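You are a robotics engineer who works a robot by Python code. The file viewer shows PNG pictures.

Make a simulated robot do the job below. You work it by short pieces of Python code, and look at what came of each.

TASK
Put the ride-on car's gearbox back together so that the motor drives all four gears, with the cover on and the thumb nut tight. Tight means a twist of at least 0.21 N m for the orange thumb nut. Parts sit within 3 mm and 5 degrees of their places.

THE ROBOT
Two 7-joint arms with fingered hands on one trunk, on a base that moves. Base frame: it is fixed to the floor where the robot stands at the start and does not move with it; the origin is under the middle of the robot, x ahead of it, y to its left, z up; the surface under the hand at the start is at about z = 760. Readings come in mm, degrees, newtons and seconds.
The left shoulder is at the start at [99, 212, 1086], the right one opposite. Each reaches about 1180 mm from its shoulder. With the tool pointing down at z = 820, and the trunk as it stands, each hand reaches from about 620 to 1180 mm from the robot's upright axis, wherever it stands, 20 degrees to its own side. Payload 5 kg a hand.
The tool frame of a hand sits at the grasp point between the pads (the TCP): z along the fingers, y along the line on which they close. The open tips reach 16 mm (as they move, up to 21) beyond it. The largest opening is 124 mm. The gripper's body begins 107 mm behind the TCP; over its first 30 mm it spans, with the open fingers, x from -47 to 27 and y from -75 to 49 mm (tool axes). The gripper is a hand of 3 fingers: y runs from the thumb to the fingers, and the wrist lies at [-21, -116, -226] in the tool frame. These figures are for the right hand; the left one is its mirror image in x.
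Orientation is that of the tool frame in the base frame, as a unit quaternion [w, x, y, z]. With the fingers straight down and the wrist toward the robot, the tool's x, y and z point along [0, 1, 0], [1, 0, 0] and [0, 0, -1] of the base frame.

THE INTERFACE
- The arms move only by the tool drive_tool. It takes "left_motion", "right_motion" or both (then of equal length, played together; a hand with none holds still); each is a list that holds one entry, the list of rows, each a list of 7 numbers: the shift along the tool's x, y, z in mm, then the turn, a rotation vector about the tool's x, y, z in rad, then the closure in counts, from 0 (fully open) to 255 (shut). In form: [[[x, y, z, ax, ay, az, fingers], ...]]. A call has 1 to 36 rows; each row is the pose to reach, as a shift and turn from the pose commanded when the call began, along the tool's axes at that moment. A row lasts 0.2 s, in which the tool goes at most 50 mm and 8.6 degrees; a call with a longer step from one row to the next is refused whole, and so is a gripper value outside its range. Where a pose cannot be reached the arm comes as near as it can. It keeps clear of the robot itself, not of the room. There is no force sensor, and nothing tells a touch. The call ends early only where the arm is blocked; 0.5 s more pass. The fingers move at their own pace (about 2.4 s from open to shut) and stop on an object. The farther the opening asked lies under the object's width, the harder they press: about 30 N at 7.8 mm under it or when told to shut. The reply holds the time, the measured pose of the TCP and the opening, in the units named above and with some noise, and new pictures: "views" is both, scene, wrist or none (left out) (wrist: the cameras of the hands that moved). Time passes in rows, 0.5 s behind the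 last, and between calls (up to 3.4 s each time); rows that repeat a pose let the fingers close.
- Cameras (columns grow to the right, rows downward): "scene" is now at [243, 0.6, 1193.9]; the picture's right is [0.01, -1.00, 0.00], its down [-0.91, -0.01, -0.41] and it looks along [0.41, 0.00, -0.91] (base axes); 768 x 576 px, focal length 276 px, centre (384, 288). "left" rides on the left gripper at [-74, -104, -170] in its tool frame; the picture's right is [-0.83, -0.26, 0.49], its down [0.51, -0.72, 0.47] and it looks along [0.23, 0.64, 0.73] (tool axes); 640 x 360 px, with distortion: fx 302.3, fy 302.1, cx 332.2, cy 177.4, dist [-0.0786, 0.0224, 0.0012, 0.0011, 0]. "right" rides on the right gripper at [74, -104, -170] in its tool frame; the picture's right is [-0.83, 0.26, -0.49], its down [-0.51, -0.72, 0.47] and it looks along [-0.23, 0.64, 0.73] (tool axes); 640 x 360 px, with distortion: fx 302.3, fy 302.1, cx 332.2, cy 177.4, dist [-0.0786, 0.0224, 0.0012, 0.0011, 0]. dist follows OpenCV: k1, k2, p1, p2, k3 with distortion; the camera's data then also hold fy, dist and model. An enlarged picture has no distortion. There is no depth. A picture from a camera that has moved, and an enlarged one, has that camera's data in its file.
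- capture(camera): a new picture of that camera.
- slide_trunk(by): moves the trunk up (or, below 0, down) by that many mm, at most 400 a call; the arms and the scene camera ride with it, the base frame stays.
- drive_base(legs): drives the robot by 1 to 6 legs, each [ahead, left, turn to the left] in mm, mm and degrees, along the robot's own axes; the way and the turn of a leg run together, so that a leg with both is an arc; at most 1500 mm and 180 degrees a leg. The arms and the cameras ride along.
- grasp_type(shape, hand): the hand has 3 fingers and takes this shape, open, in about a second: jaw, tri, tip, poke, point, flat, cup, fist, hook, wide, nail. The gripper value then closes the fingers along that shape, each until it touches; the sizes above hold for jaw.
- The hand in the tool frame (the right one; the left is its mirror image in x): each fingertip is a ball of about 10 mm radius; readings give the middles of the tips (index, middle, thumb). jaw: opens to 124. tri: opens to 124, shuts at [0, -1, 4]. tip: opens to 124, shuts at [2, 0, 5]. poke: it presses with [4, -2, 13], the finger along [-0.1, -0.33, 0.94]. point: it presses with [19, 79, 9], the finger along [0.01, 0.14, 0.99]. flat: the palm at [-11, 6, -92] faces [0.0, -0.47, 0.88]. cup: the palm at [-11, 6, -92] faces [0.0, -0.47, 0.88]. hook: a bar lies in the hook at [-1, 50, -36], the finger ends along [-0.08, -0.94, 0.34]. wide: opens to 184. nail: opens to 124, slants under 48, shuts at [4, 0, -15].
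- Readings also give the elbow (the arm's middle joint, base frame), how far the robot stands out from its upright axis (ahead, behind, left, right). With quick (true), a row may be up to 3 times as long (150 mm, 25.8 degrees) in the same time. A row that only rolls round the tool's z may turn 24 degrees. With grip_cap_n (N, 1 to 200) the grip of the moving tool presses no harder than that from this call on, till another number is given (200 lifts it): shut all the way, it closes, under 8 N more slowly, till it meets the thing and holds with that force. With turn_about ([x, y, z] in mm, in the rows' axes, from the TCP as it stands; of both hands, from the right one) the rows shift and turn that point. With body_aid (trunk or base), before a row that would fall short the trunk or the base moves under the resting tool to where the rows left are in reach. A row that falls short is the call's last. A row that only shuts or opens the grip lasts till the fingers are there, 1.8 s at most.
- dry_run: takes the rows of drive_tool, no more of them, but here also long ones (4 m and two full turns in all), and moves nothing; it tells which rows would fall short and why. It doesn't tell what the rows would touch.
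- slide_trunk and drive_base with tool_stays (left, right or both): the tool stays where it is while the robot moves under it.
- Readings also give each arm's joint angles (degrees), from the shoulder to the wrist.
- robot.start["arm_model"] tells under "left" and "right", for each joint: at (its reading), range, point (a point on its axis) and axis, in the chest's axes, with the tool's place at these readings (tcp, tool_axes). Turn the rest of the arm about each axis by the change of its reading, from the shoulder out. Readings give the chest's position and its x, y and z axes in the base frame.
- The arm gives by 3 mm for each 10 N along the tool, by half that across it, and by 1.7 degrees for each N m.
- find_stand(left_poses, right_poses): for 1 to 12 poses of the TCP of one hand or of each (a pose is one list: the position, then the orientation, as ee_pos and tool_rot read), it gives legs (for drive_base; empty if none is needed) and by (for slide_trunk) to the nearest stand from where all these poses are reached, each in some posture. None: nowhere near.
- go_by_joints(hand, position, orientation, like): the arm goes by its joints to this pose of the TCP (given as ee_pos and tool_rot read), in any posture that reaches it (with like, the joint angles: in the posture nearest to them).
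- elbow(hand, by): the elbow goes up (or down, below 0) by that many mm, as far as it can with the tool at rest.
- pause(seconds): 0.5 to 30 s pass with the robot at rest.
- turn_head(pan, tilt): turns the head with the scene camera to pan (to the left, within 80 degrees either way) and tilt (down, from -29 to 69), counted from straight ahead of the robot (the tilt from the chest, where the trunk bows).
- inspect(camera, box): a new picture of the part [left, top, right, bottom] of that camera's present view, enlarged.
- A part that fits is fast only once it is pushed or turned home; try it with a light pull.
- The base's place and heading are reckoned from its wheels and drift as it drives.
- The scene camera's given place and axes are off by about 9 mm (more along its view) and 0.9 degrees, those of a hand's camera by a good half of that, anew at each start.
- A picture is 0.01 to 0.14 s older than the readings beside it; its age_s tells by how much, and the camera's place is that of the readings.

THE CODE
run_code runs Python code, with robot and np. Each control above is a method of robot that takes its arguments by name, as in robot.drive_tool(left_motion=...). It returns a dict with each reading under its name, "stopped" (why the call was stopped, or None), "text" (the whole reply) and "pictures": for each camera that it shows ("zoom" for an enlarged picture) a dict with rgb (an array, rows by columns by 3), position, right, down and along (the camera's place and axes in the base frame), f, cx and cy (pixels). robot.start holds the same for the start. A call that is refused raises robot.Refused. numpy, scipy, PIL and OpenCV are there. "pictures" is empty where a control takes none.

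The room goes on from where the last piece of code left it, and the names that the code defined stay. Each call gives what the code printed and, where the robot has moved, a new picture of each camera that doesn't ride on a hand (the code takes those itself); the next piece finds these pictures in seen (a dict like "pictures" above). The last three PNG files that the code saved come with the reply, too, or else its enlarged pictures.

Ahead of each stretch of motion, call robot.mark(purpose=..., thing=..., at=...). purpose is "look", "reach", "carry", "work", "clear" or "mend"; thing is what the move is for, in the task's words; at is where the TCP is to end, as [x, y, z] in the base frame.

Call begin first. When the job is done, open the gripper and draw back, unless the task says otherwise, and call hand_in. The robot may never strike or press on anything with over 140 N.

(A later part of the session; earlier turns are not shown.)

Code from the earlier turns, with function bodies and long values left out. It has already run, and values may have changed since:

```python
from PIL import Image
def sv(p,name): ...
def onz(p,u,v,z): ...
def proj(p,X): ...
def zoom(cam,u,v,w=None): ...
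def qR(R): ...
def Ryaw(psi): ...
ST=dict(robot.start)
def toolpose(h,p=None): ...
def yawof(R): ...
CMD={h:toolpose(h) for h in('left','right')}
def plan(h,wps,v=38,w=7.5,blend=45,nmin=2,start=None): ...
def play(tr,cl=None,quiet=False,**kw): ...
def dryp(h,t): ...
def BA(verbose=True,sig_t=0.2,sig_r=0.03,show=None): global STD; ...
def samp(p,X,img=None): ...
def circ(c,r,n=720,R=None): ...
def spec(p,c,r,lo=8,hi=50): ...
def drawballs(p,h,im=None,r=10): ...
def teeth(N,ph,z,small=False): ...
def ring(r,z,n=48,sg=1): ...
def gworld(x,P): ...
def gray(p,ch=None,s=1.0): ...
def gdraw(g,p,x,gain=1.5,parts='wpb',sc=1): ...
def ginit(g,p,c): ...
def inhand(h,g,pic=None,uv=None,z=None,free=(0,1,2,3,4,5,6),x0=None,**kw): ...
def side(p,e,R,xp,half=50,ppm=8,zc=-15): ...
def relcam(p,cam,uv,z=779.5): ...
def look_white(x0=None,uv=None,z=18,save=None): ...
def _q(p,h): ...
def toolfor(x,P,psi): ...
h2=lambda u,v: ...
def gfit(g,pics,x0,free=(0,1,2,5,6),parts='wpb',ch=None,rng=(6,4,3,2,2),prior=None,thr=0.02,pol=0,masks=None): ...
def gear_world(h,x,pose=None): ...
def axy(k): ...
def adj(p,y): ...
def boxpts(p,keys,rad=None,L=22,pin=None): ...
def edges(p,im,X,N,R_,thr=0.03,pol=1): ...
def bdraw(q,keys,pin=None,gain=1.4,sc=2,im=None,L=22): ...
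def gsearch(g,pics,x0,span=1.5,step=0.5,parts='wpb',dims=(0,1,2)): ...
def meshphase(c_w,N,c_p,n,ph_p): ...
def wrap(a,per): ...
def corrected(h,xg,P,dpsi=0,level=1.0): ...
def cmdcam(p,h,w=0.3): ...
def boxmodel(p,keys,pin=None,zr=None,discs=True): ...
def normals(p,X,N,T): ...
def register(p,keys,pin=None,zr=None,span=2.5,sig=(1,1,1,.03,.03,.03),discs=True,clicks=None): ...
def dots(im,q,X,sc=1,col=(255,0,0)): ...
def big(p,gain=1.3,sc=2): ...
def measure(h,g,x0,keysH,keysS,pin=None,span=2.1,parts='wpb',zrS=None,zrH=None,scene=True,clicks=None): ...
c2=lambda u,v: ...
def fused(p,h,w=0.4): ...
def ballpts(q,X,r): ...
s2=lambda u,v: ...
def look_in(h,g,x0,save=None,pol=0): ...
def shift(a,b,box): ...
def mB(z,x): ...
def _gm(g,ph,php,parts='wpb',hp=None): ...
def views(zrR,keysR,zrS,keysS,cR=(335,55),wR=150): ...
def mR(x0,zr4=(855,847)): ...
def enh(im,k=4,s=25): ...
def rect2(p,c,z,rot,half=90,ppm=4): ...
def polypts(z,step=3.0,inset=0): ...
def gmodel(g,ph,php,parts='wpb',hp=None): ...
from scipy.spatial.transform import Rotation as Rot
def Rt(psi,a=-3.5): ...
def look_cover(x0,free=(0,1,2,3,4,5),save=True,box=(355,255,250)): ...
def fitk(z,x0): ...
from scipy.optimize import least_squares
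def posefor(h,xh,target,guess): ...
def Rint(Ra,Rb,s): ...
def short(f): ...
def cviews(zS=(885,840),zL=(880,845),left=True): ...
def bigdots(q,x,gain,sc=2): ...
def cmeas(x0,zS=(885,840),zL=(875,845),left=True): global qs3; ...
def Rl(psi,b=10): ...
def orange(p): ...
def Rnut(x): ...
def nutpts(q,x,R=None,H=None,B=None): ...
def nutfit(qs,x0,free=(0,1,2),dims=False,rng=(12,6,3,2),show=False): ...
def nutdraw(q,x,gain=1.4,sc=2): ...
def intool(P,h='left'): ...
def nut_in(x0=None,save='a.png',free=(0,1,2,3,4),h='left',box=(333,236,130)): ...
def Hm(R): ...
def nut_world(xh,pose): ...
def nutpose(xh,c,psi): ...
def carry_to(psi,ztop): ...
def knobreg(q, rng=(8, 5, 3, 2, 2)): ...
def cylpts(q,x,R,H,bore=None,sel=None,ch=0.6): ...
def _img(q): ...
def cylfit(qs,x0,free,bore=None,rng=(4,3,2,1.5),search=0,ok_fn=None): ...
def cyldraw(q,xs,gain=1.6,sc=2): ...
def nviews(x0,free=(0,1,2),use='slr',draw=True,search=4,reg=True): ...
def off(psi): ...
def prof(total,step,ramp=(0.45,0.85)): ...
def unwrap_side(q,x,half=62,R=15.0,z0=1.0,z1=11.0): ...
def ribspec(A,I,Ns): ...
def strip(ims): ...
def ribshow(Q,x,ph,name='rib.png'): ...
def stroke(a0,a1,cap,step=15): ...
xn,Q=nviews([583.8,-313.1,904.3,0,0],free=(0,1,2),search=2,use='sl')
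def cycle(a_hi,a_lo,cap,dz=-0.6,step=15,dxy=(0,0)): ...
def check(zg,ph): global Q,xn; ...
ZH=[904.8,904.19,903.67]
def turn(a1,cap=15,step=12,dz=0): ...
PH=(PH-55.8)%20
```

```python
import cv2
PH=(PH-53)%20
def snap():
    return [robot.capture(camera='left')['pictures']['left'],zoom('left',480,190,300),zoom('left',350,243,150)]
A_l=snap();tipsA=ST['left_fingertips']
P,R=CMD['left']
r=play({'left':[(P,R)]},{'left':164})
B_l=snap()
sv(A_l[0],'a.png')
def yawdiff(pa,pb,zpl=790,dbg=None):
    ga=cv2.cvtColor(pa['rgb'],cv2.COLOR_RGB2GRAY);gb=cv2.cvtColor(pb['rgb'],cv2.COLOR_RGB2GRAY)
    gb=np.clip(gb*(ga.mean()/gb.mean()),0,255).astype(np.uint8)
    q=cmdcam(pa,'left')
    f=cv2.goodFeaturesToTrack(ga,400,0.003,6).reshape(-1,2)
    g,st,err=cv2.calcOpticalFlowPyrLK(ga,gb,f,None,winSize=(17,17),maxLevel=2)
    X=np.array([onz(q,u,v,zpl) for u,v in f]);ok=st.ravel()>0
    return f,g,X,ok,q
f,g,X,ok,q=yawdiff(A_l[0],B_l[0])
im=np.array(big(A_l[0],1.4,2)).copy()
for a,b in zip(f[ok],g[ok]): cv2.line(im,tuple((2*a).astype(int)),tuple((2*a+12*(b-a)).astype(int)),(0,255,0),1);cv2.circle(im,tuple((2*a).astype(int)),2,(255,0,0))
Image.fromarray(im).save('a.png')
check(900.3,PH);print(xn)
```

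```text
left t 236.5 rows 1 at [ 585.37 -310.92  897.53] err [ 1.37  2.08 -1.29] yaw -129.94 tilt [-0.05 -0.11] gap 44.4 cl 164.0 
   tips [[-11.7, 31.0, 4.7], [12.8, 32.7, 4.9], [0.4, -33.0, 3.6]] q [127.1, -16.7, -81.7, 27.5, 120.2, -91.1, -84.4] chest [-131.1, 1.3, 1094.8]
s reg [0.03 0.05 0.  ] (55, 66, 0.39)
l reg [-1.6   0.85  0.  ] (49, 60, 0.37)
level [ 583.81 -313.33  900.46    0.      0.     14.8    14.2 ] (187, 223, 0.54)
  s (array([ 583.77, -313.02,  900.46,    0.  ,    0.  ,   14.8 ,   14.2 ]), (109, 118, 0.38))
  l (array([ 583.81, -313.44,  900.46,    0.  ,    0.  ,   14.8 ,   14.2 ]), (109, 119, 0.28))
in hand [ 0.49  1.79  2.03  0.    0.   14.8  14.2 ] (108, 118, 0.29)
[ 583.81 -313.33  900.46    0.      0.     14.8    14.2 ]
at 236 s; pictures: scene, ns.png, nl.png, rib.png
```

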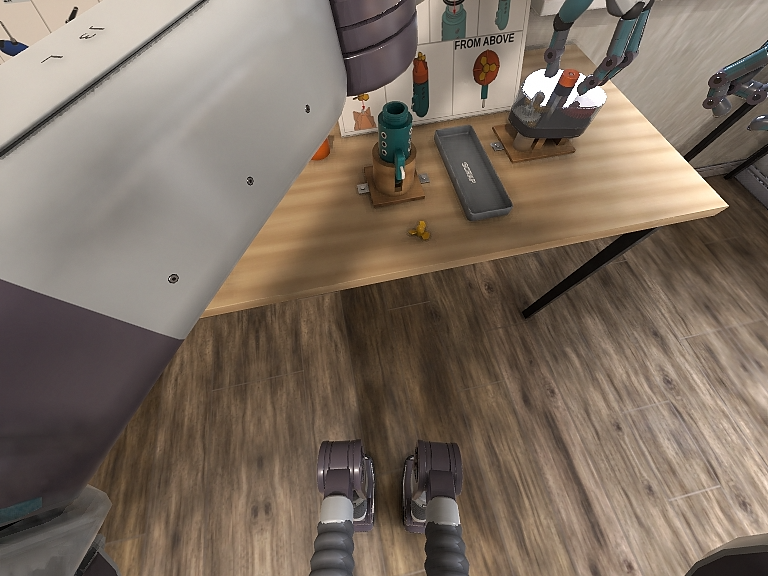

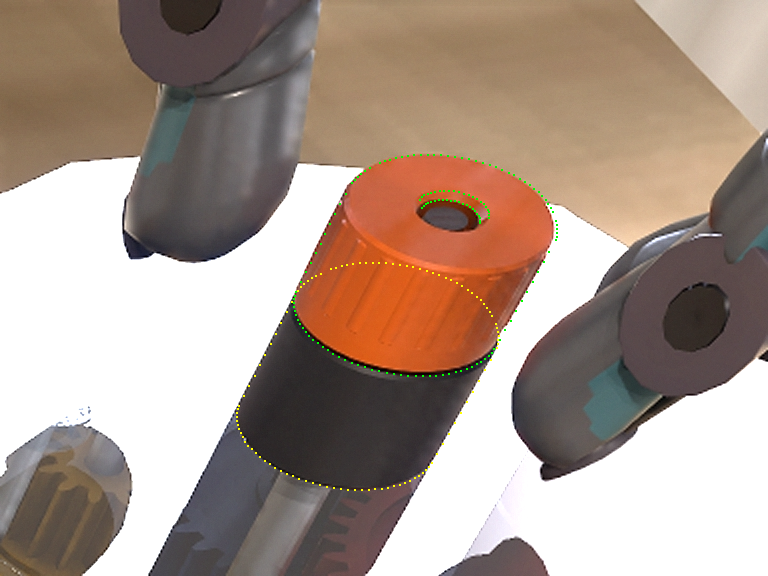

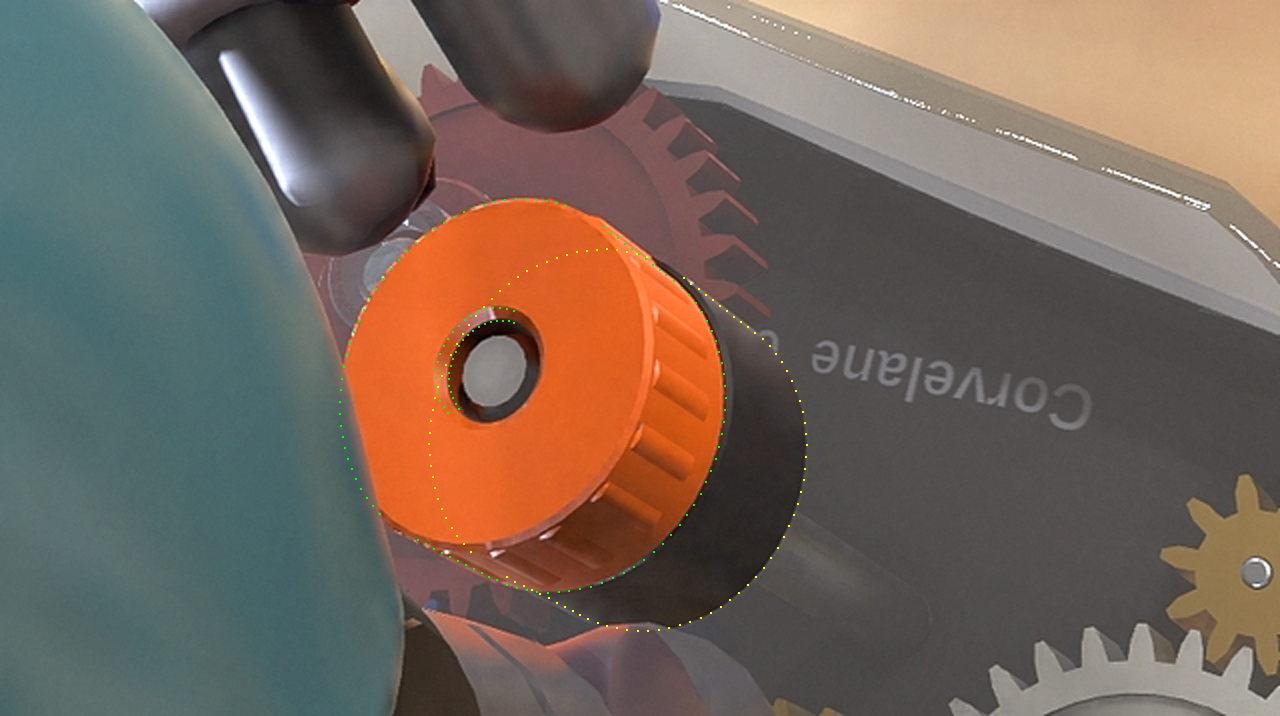

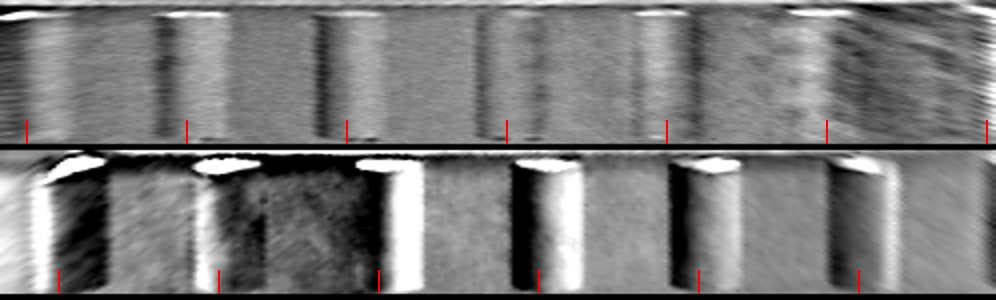

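```python
Image.fromarray(im).save('a.png')
def springback(A_,B_,show=None):
    pa,pb=A_[0],B_[0]
    f,g,X,ok,q=yawdiff(pa,pb)
    # depth by where the ray lands: gearbox, table or floor
    Xt=np.array([onz(q,u,v,762) for u,v in f]);Xg=np.array([onz(q,u,v,835) for u,v in f]);Xf=np.array([onz(q,u,v,0) for u,v in f])
    return f,g,ok,Xt,Xg,Xf,q
f,g,ok,Xt,Xg,Xf,q=springback(A_l,B_l)
print(len(f),ok.sum())
```

```text
400 398
at 236 s; pictures: a.png
```

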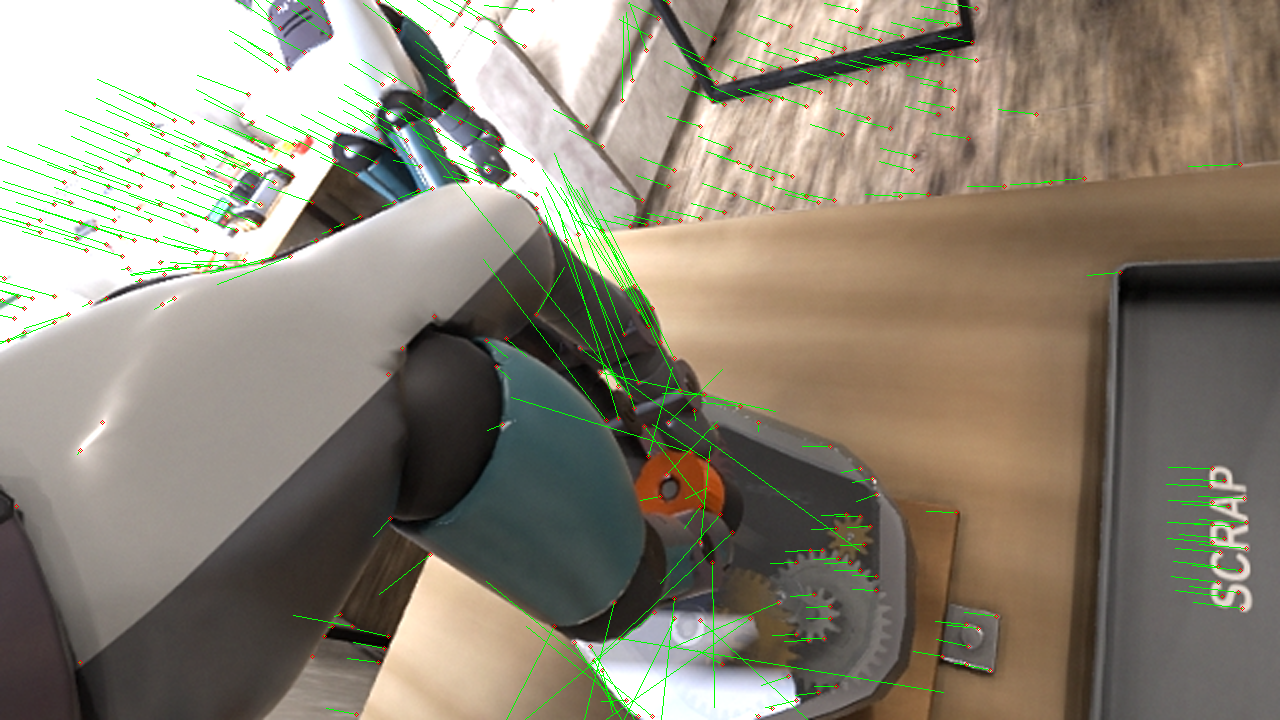

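```python
def solve_motion(pa,pb,regions):
    f,g,X,ok,q=yawdiff(pa,pb)
    XX=[];F=[];G=[]
    for (u0,v0,u1,v1),z in regions:
        m=ok&(f[:,0]>u0)&(f[:,0]<u1)&(f[:,1]>v0)&(f[:,1]<v1)
        for a,b in zip(f[m],g[m]):
            Xp=onz(q,a[0],a[1],z)
            if (np.array(Xp)-q['position'])@q['along']<=0: continue
            XX.append(Xp);F.append(a);G.append(b)
    XX=np.array(XX);D=np.array(G)-np.array(F);c=CMD['left'][0];u0=proj(q,XX)
    def res(v):
        Rr=Rot.from_rotvec(np.radians(v[3:])).as_matrix()
        return (proj(q,(XX-c-v[:3])@Rr+c)-u0-D).ravel()
    s=least_squares(res,np.zeros(6),loss='cauchy',f_scale=0.2)
    return s.x,len(XX),np.median(abs(res(s.x)))
print(solve_motion(A_l[0],B_l[0],[((325,0,530,100),0),((10,25,125,125),0),((590,225,640,310),764),((465,250,510,340),764),((385,255,445,335),828)]))
print(tipsA)
```

```text
(array([-0.91,  0.64, -0.6 ,  0.55, -0.01, -0.14]), 168, np.float64(0.042055258571053855))
[[-13.0, 16.8, 5.3], [14.0, 16.3, 3.3], [-3.8, -19.8, 3.7]]
at 236 s; pictures: none, as the robot has not moved
```

```python
PH=(PH+0.6)%20;print(PH)
P,R=CMD['left'];P2=P+[1.0,0.6,-0.5]
back=[-122,-103,-84,-68,-62]
t=[(P2,Ryaw(a)) for a in back]+[(P2,Ryaw(-62))]*5+[(P2,Ryaw(a)) for a in (-65,-70,-75,-77)]
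cl=[164]*4+[170,172]+[255]*8
robot.mark(purpose='work',thing='orange thumb nut',at=[float(v) for v in P2])
r=play({'left':t},{'left':cl},grip_cap_n=30)
A2=snap()
check(900.3,PH);print(xn)
```

```text
11.800000000000002
left t 241.2 rows 14 at [ 587.42 -309.14  899.16] err [2.42 3.26 0.84] yaw -76.79 tilt [ 0.45 -0.29] gap 13.4 cl 255.0 
   tips [[-12.4, 17.5, 3.8], [13.0, 11.0, 3.0], [-3.5, -16.1, 2.9]] q [133.2, 1.8, -95.9, 67.3, 107.5, -51.1, -15.5] chest [-131.1, 1.3, 1095.6]
s reg [0.04 0.09 0.  ] (49, 59, 0.38)
l reg [-0.87  2.29  0.  ] (43, 49, 0.29)
level [ 584.14 -313.34  900.3     0.      0.     14.8    14.2 ] (152, 165, 0.28)
  s (array([ 584.15, -313.33,  900.3 ,    0.  ,    0.  ,   14.8 ,   14.2 ]), (76, 85, 0.39))
  l (array([ 584.14, -313.34,  900.3 ,    0.  ,    0.  ,   14.8 ,   14.2 ]), (76, 84, 0.26))
in hand [ 3.51 -2.69  0.49  0.    0.   14.8  14.2 ] (74, 83, 0.22)
[ 584.14 -313.34  900.3     0.      0.     14.8    14.2 ]
at 241 s; pictures: scene, ns.png, nl.png, rib.png
```

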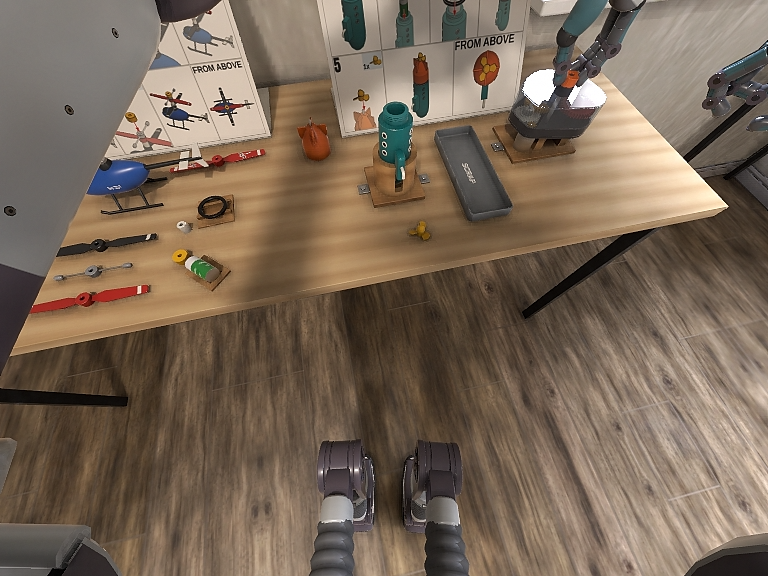

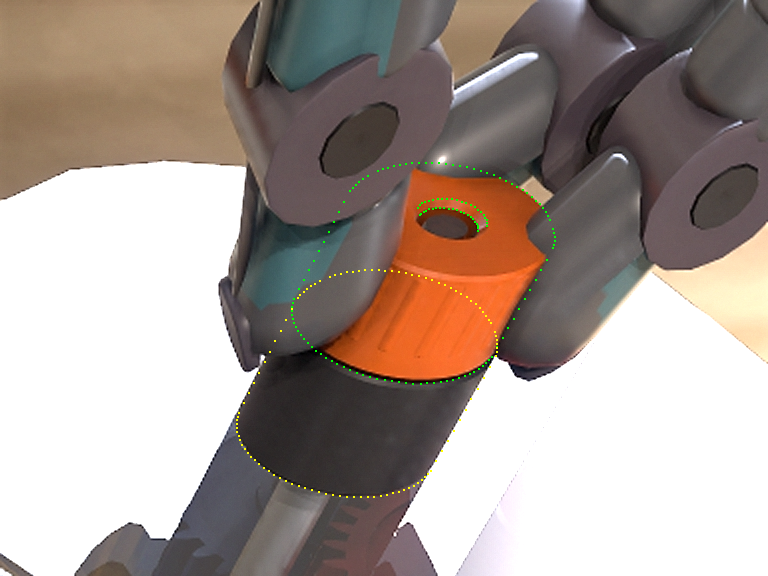

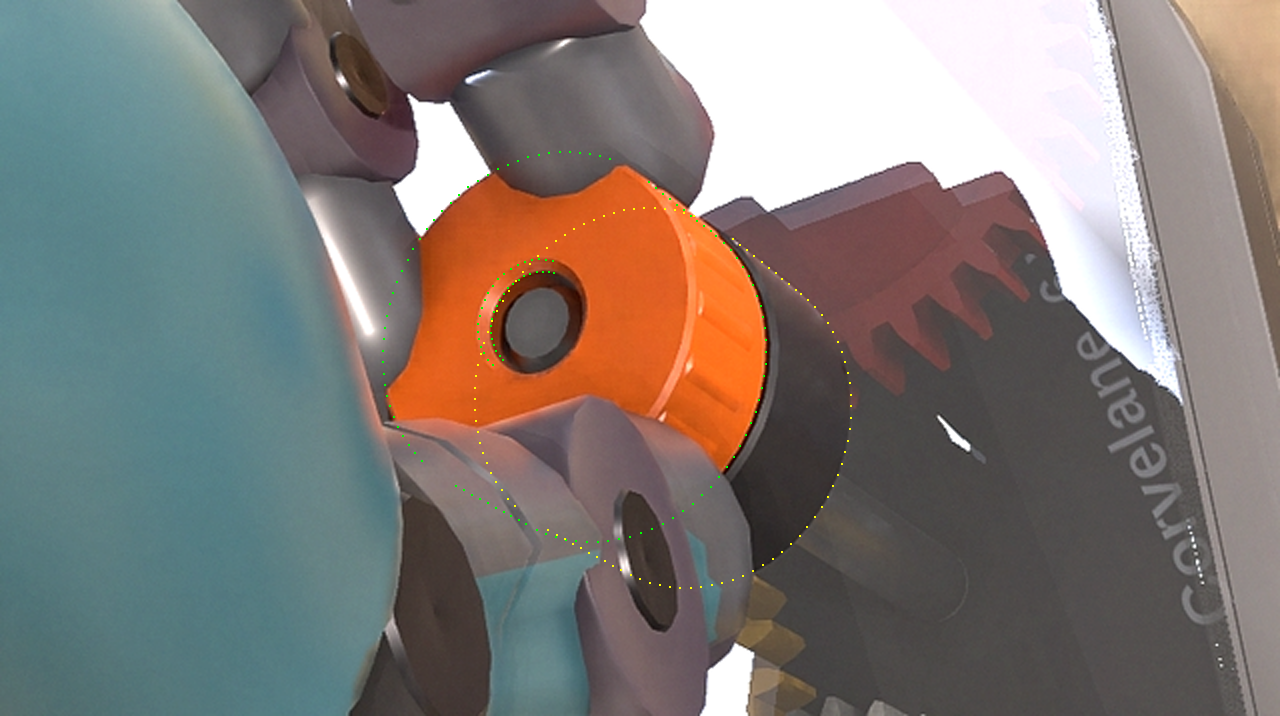

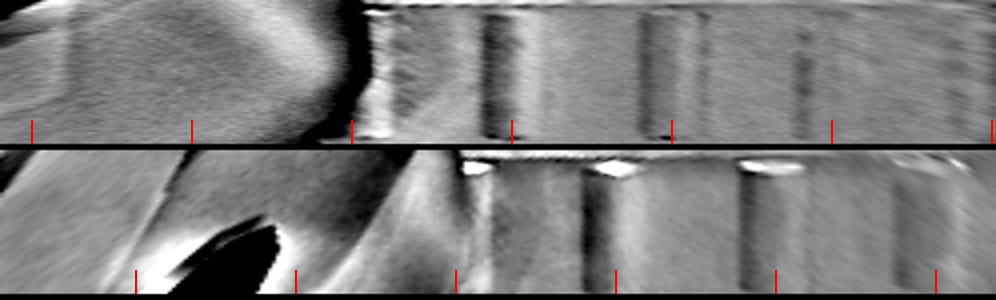

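```python
r=turn(-92,cap=30)
A3=snap()
check(900.3,PH);print(xn)
```

```text
left t 242.3 rows 3 at [ 590.22 -309.37  898.01] err [ 5.22  3.03 -0.31] yaw -91.53 tilt [ 0.19 -0.26] gap 12.0 cl 255.0 
   tips [[-13.2, 19.2, 5.1], [12.7, 9.3, 2.7], [-6.8, -15.5, 3.6]] q [129.8, -0.9, -90.3, 59.4, 114.3, -60.2, -36.9] chest [-129.5, 1.8, 1095.3]
s reg [-0.32  0.07  0.  ] (48, 57, 0.3)
l reg [0.57 1.35 0.  ] (41, 48, 0.41)
level [ 584.07 -313.34  900.35    0.      0.     14.8    14.2 ] (151, 163, 0.29)
  s (array([ 584.07, -313.37,  900.35,    0.  ,    0.  ,   14.8 ,   14.2 ]), (82, 87, 0.3))
  l (array([ 584.08, -313.32,  900.35,    0.  ,    0.  ,   14.8 ,   14.2 ]), (74, 78, 0.28))
in hand [ 1.48 -3.5   2.8   0.    0.   14.8  14.2 ] (43, 51, 0.56)
[ 584.07 -313.34  900.35    0.      0.     14.8    14.2 ]
at 242 s; pictures: scene, ns.png, nl.png, rib.png
```

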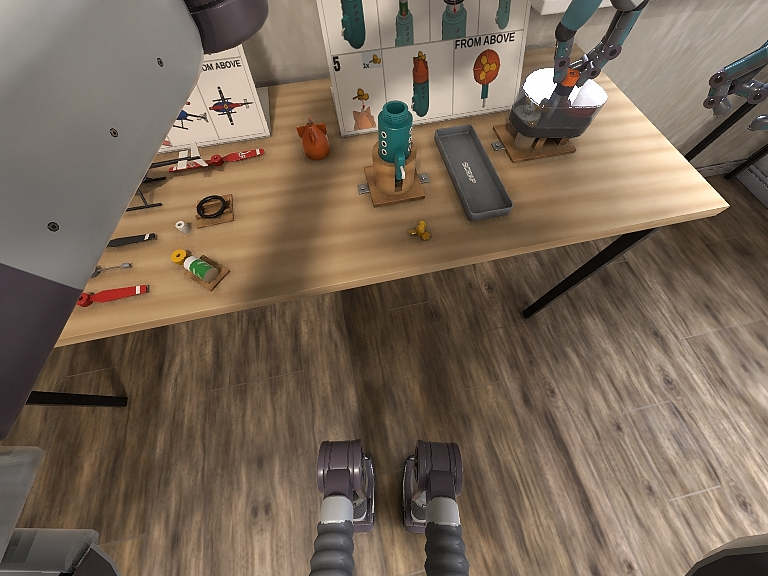

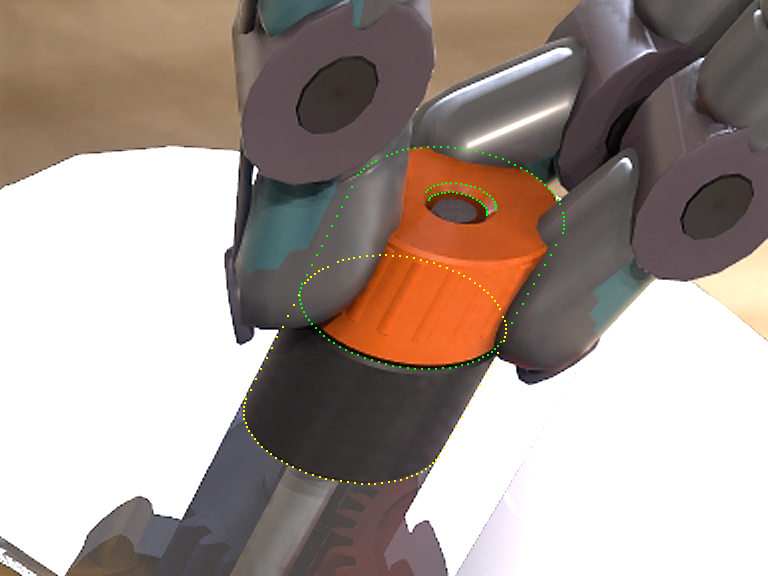

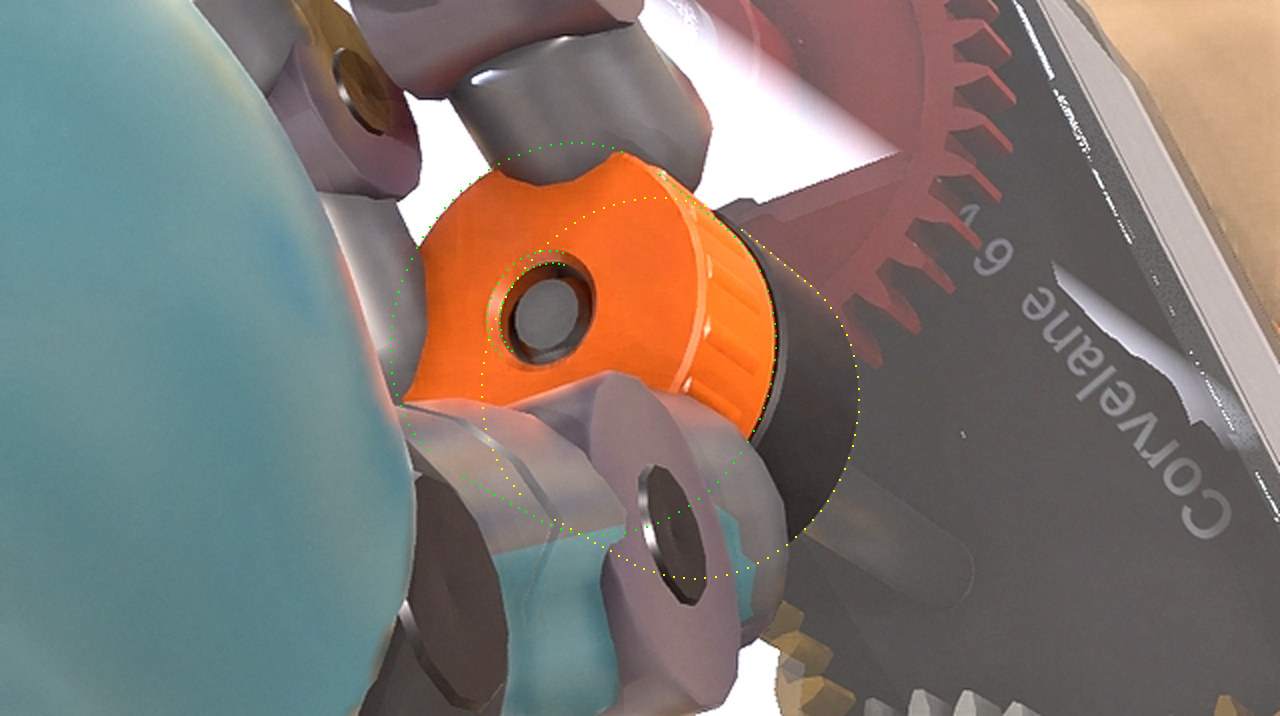

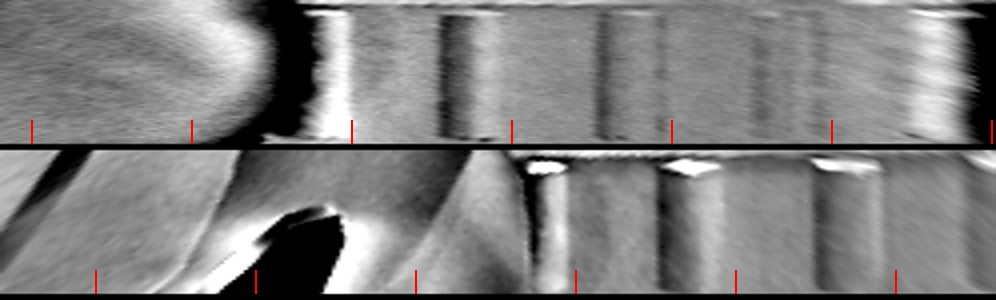

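```python
PH=6.3
r=turn(-104,cap=30)
A4=snap()
check(900.3,PH);print(xn)
print([round(yawof(toolpose('left')[1]),2) for i in range(3)], yawof(qR(ST['left_tool_rot'])))
```

```text
left t 243.4 rows 3 at [ 591.45 -309.46  898.02] err [ 6.45  2.94 -0.3 ] yaw -103.52 tilt [ 0.37 -0.15] gap 13.2 cl 255.0 
   tips [[-12.2, 19.3, 5.5], [12.9, 8.2, 2.0], [-7.4, -15.5, 3.1]] q [128.2, -4.2, -87.4, 51.8, 118.2, -68.4, -52.5] chest [-130.6, 1.2, 1095.6]
s reg [-0.07 -0.26  0.  ] (55, 59, 0.58)
l reg [0.59 1.2  0.  ] (45, 46, 0.41)
level [ 584.02 -313.48  900.3     0.      0.     14.8    14.2 ] (151, 164, 0.43)
  s (array([ 584.05, -313.43,  900.3 ,    0.  ,    0.  ,   14.8 ,   14.2 ]), (80, 85, 0.29))
  l (array([ 583.92, -313.57,  900.3 ,    0.  ,    0.  ,   14.8 ,   14.2 ]), (74, 89, 0.27))
in hand [ 4.22 -2.35 -1.29  0.    0.   14.8  14.2 ] (35, 42, 0.58)
[ 584.02 -313.48  900.3     0.      0.     14.8    14.2 ]
Traceback (most recent call last):
  File "code155", line 5, in <module>
    print([round(yawof(toolpose('left')[1]),2) for i in range(3)], yawof(qR(ST['left_tool_rot'])))
                                                                         ~~^^^^^^^^^^^^^^^^^^^^^
  File "code7", line 7, in qR
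    q=Rot.from_matrix(R).as_quat(); return [float(q[3]),float(q[0]),float(q[1]),float(q[2])]
      ~~~~~~~~~~~~~~~^^^
ValueError: Expected `matrix` to have shape (3, 3) or (N, 3, 3), got (4,)
at 243 s; pictures: scene, ns.png, nl.png, rib.png
```

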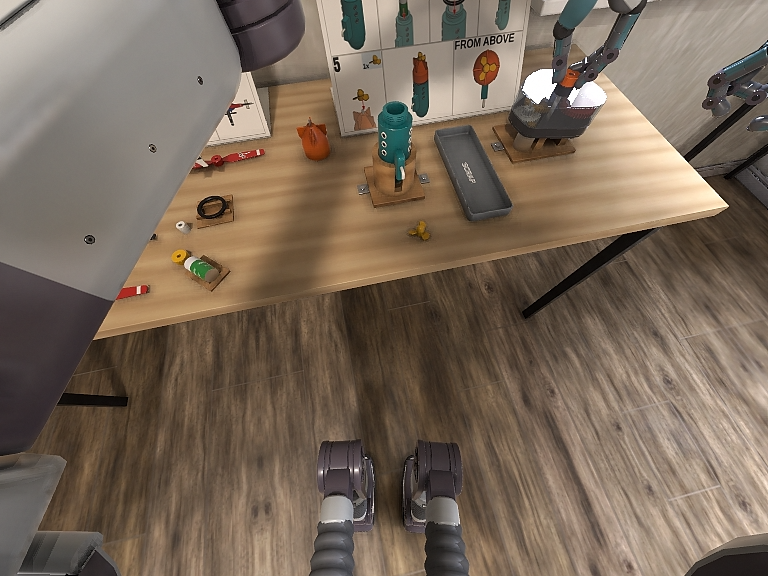

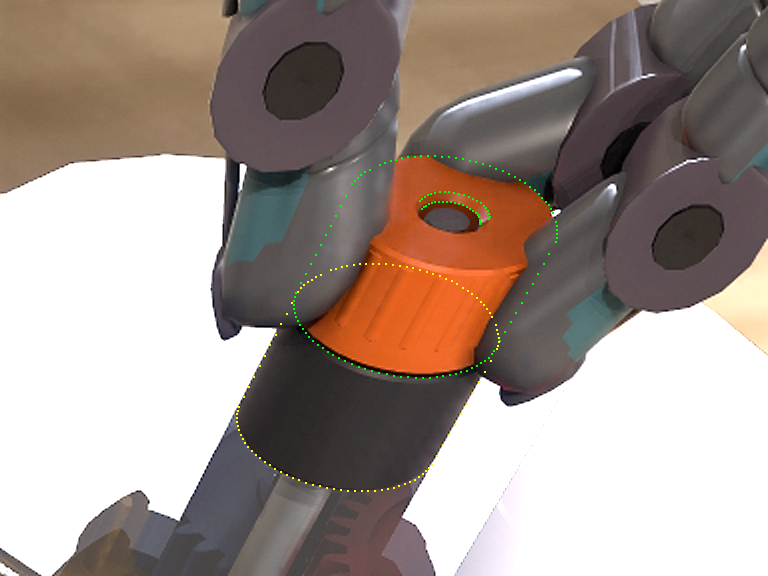

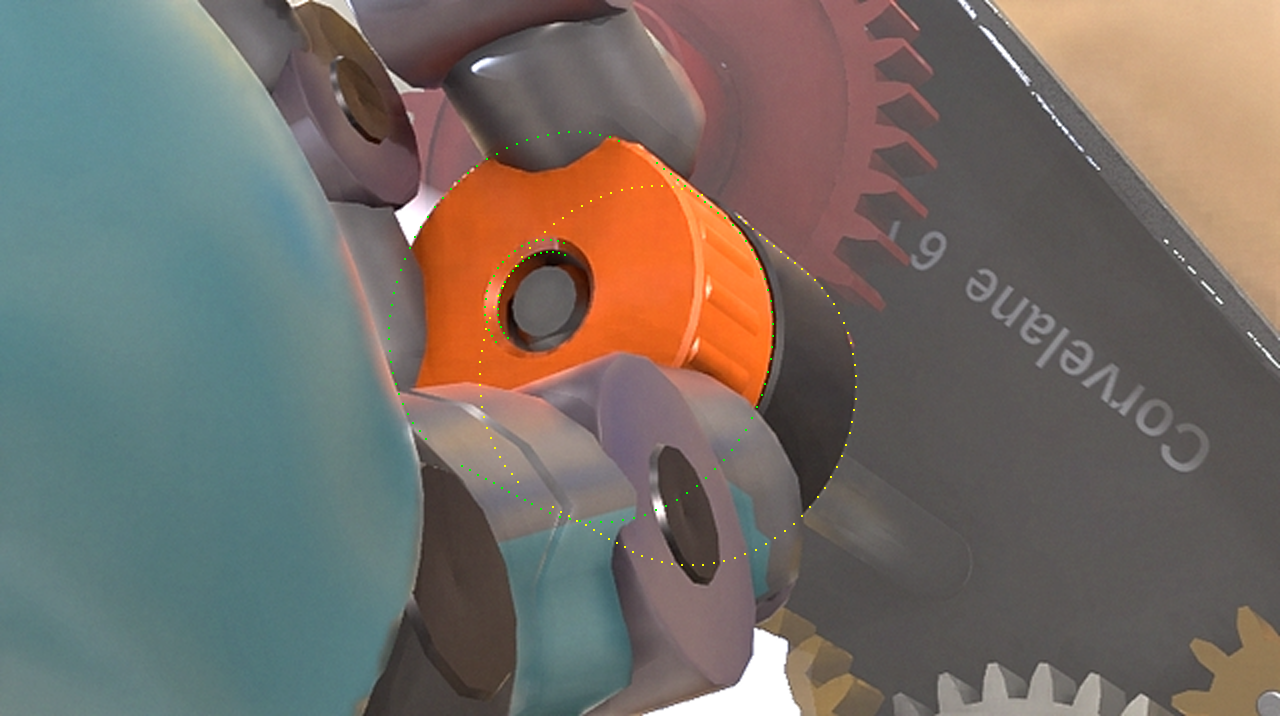

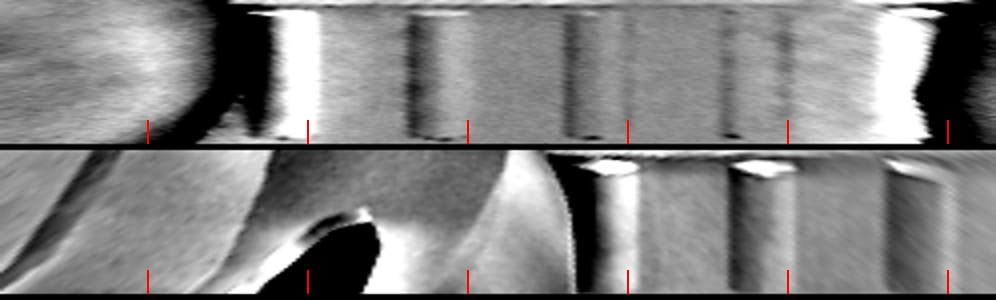

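```python
PH=2.7
r=turn(-116,cap=30)
A5=snap()
check(900.3,PH);print(xn)
print(ST['left_tool_rot'])
```

```text
left t 244.6 rows 3 at [ 591.1  -311.46  897.66] err [ 6.1   0.94 -0.66] yaw -115.38 tilt [ 0.18 -0.32] gap 12.0 cl 255.0 
   tips [[-11.7, 19.6, 5.0], [12.8, 7.4, 1.2], [4.9, -14.2, 1.0]] q [127.0, -8.9, -84.3, 42.2, 120.1, -78.2, -67.0] chest [-130.1, 0.7, 1095.6]
s reg [-0.15 -0.17  0.  ] (60, 69, 0.51)
l reg [1.38 1.44 0.  ] (51, 54, 0.3)
level [ 583.7  -313.63  900.45    0.      0.     14.8    14.2 ] (140, 158, 0.41)
  s (array([ 583.79, -313.32,  900.45,    0.  ,    0.  ,   14.8 ,   14.2 ]), (80, 91, 0.46))
  l (array([ 583.65, -313.68,  900.45,    0.  ,    0.  ,   14.8 ,   14.2 ]), (78, 89, 0.27))
in hand [ 3.34  1.79  3.83  0.    0.   14.8  14.2 ] (33, 41, 0.49)
[ 583.7  -313.63  900.45    0.      0.     14.8    14.2 ]
[0.002, 0.975, -0.22, 0.002]
at 245 s; pictures: scene, ns.png, nl.png, rib.png
```

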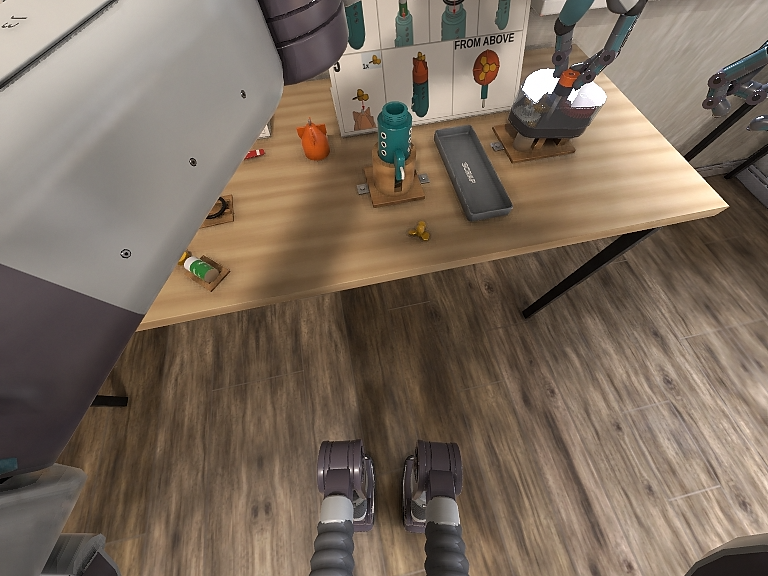

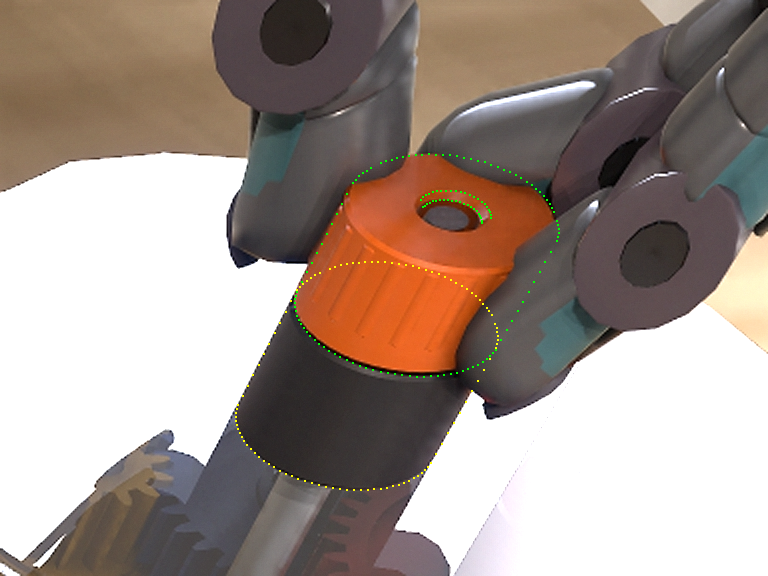

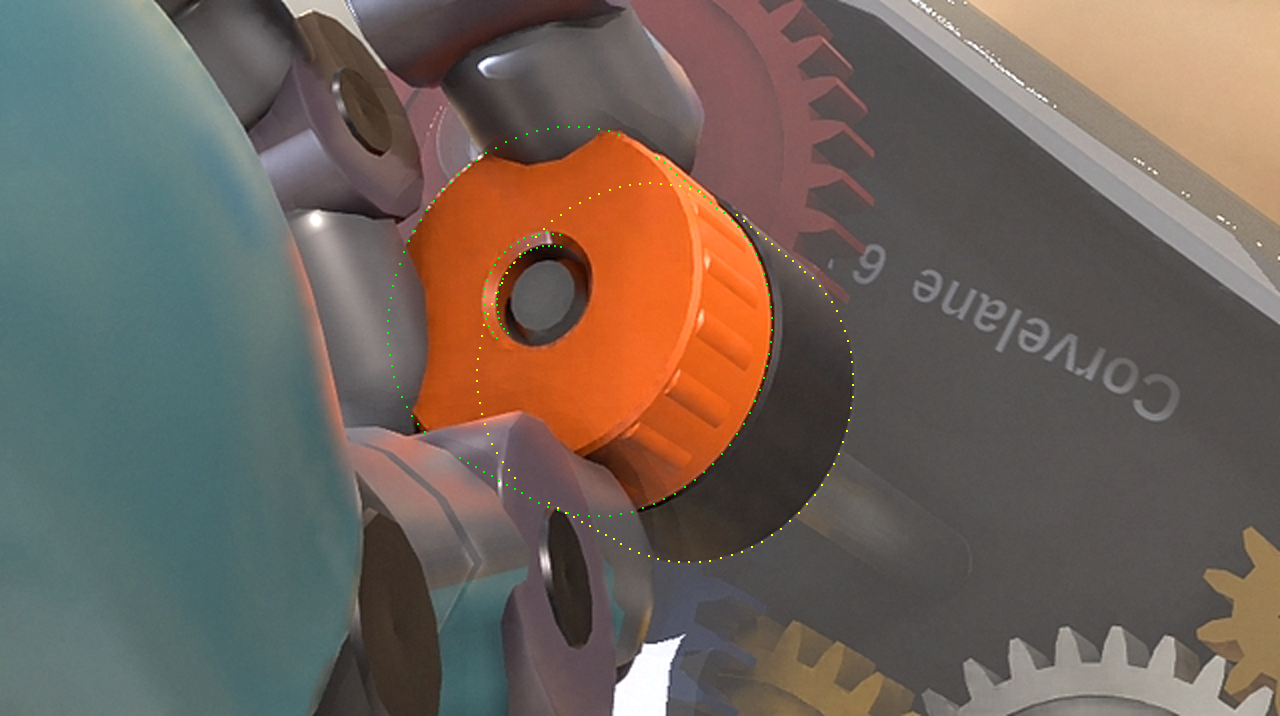

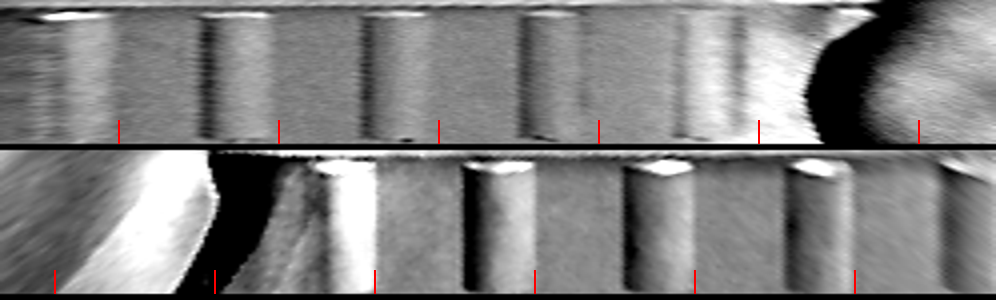

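```python
PH=17.7
P,R=CMD['left']
robot.mark(purpose='clear',thing='orange thumb nut',at=[float(v) for v in P])
r=play({'left':[(P,R)]},{'left':140})
B5=snap()
f,g,X,ok,q=yawdiff(A5[0],B5[0])
im=np.array(big(A5[0],1.4,2)).copy()
for a,b in zip(f[ok],g[ok]): cv2.line(im,tuple((2*a).astype(int)),tuple((2*a+6*(b-a)).astype(int)),(0,255,0),1);cv2.circle(im,tuple((2*a).astype(int)),2,(255,0,0))
check(900.3,PH);print(xn)
Image.fromarray(im).save('a.png')
```

```text
left t 246.5 rows 1 at [ 585.   -310.83  897.21] err [ 0.    1.57 -1.11] yaw -116.15 tilt [0.04 0.09] gap 56.4 cl 140.0 
   tips [[-12.0, 38.2, 5.8], [11.9, 37.8, 5.2], [0.8, -38.9, 3.7]] q [127.0, -8.9, -84.5, 42.6, 120.2, -78.7, -67.0] chest [-132.2, 0.4, 1095.2]
s reg [ 0.02 -0.05  0.  ] (56, 71, 0.55)
l reg [-1.67  0.29  0.  ] (51, 57, 0.37)
level [ 583.7  -313.47  900.47    0.      0.     14.8    14.2 ] (195, 235, 0.56)
  s (array([ 583.73, -313.17,  900.47,    0.  ,    0.  ,   14.8 ,   14.2 ]), (109, 122, 0.4))
  l (array([ 583.69, -313.52,  900.47,    0.  ,    0.  ,   14.8 ,   14.2 ]), (109, 118, 0.27))
in hand [ 1.94  1.58  1.98  0.    0.   14.8  14.2 ] (110, 118, 0.29)
[ 583.7  -313.47  900.47    0.      0.     14.8    14.2 ]
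at 247 s; pictures: scene, nl.png, rib.png, a.png
```

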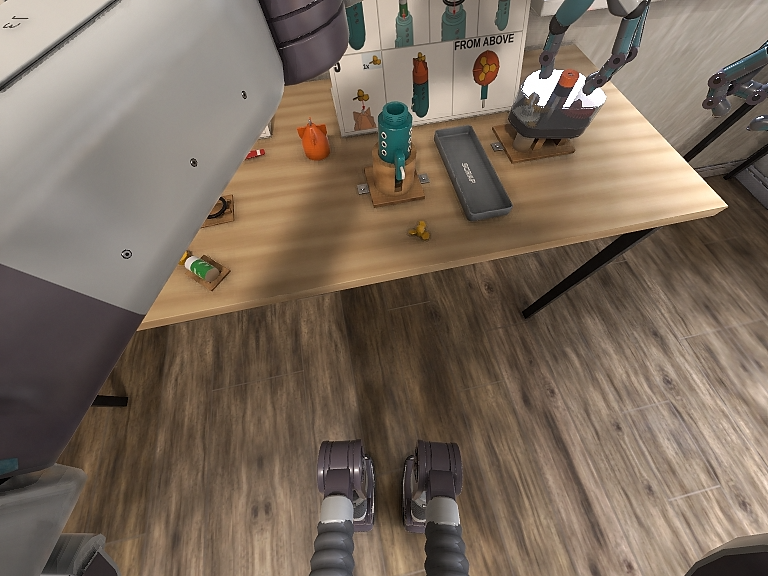

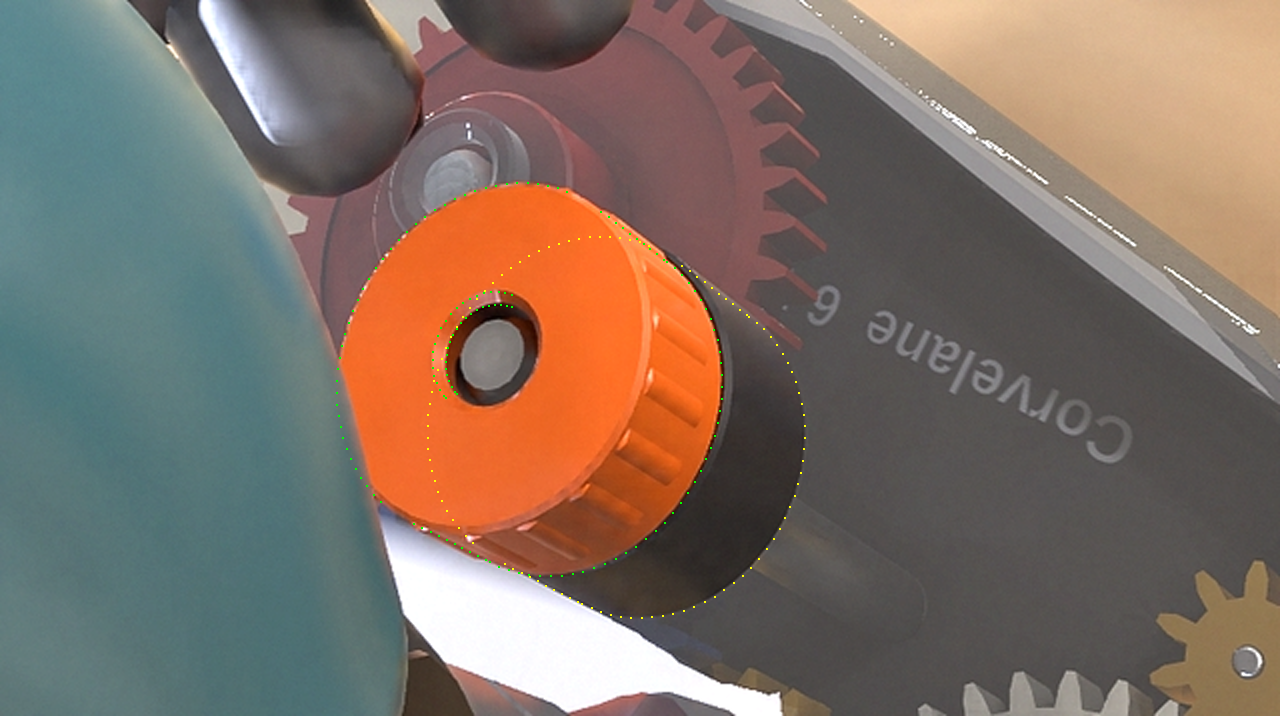

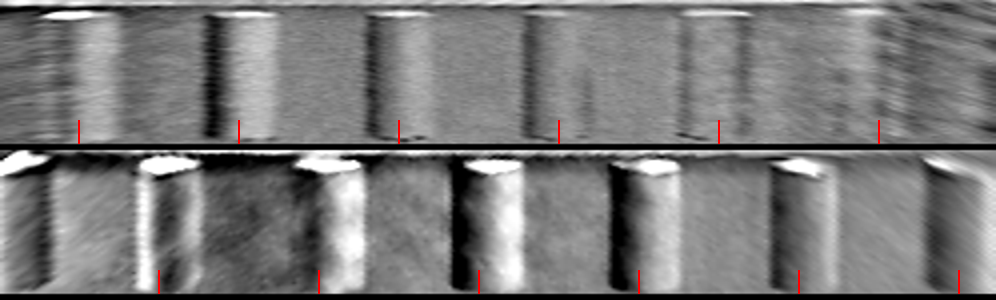

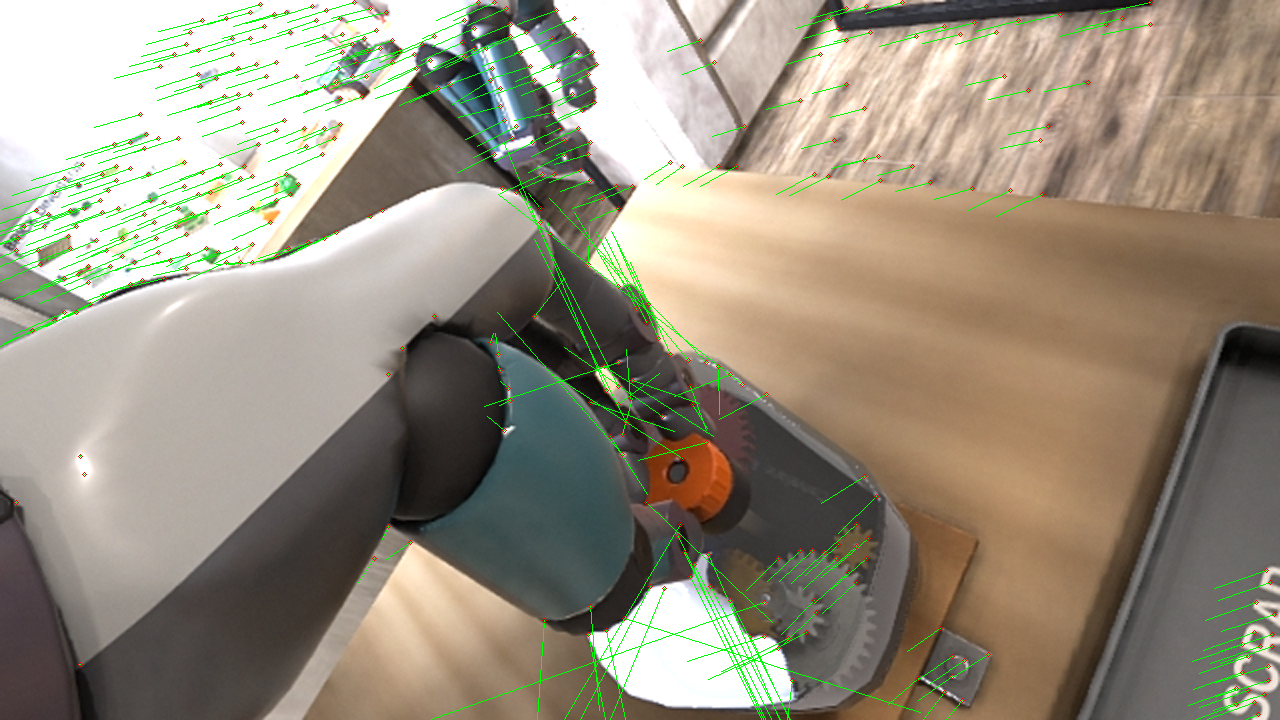

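```python
sb=solve_motion(A5[0],B5[0],[((350,0,590,80),0),((10,5,160,130),600),((605,280,640,360),764),((460,310,500,355),764),((380,260,445,325),828)])
print(sb)
sb2=solve_motion(A5[0],B5[0],[((350,0,590,80),0),((605,280,640,360),764),((460,310,500,355),764),((380,260,445,325),828)])
print(sb2)
# twist about the nut's axis: arm twist at the TCP plus lateral force times offset
v=sb[0];F=-v[:2]*10/1.5   # force of the nut on the hand while loaded
Pl=np.array([583.7,-313.3])+CMD['left'][1][:2,1]*-1.94+CMD['left'][1][:2,0]*-1.58-v[:2]
rr_=Pl-np.array([583.7,-313.3])
print('TCP twist',-v[5]/1.7,'F',F,'r',rr_,'twist about nut',-v[5]/1.7+(rr_[0]*F[1]-rr_[1]*F[0])/1000)
```

```text
(array([-6.61,  0.21,  0.25,  0.45,  0.13, -0.83]), 184, np.float64(0.11325130191487887))
(array([-6.33,  0.25,  0.13,  0.48,  0.18, -0.73]), 76, np.float64(0.06058759617907583))
TCP twist 0.4861236822638948 F [44.07 -1.4 ] r [6.04 2.23] twist about nut 0.37956319251148957
at 247 s; pictures: none, as the robot has not moved
```

```python
PH=18.5
TL=Rot.from_rotvec(np.radians([-1.5,-3.3,0])).as_matrix()
def Rq(psi,s=1.0): return Ryaw(psi)@Rot.from_rotvec(s*np.radians([-1.5,-3.3,0])).as_matrix()
P,R=CMD['left'];P2=np.array([P[0]-0.8,P[1]-1.2,899.8]);print(P,P2)
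back=[(-111,.15),(-103,.35),(-95,.55),(-87,.75),(-79,.9),(-71,1),(-66,1)]
t=[(P+(P2-P)*s,Rq(a,s)) for a,s in back]+[(P2,Rq(-66))]*4+[(P2,Rq(a)) for a in (-69,-75,-82,-89,-94,-96)]
cl=[145,150,155,160,164,168,172]+[255]*10
if dryp('left',t):
    robot.mark(purpose='work',thing='orange thumb nut',at=[float(v) for v in P2])
    r=play({'left':t},{'left':cl},grip_cap_n=30)
    A6=snap()
    print('cmd yaw',yawof(CMD['left'][1]))
    check(900.3,PH);print(xn)
```

```text
[ 585.   -312.4   898.32] [ 584.2 -313.6  899.8]
dry 17 every row is in reach
Traceback (most recent call last):
  File "code159", line 10, in <module>
    r=play({'left':t},{'left':cl},grip_cap_n=30)
  File "code17", line 47, in play
    CMD[h]=t[-1];CL[h]=args[h+'_motion'][0][-1][6];logpose(h);e,R=toolpose(h)
                                                                  ~~~~~~~~^^^
  File "code17", line 19, in toolpose
    t,Q,_=mount(h);R=camR(p)@Q.T;return np.array(p['position'])-R@t,R
          ~~~~~^^^
  File "code17", line 12, in mount
    t=R.T@(c-e);Q=R.T@Rc
      ~~~^^~~~~
ValueError: matmul: Input operand 1 has a mismatch in its core dimension 0, with gufunc signature (n?,k),(k,m?)->(n?,m?) (size 3 is different from 4)
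at 252 s; pictures: scene
```

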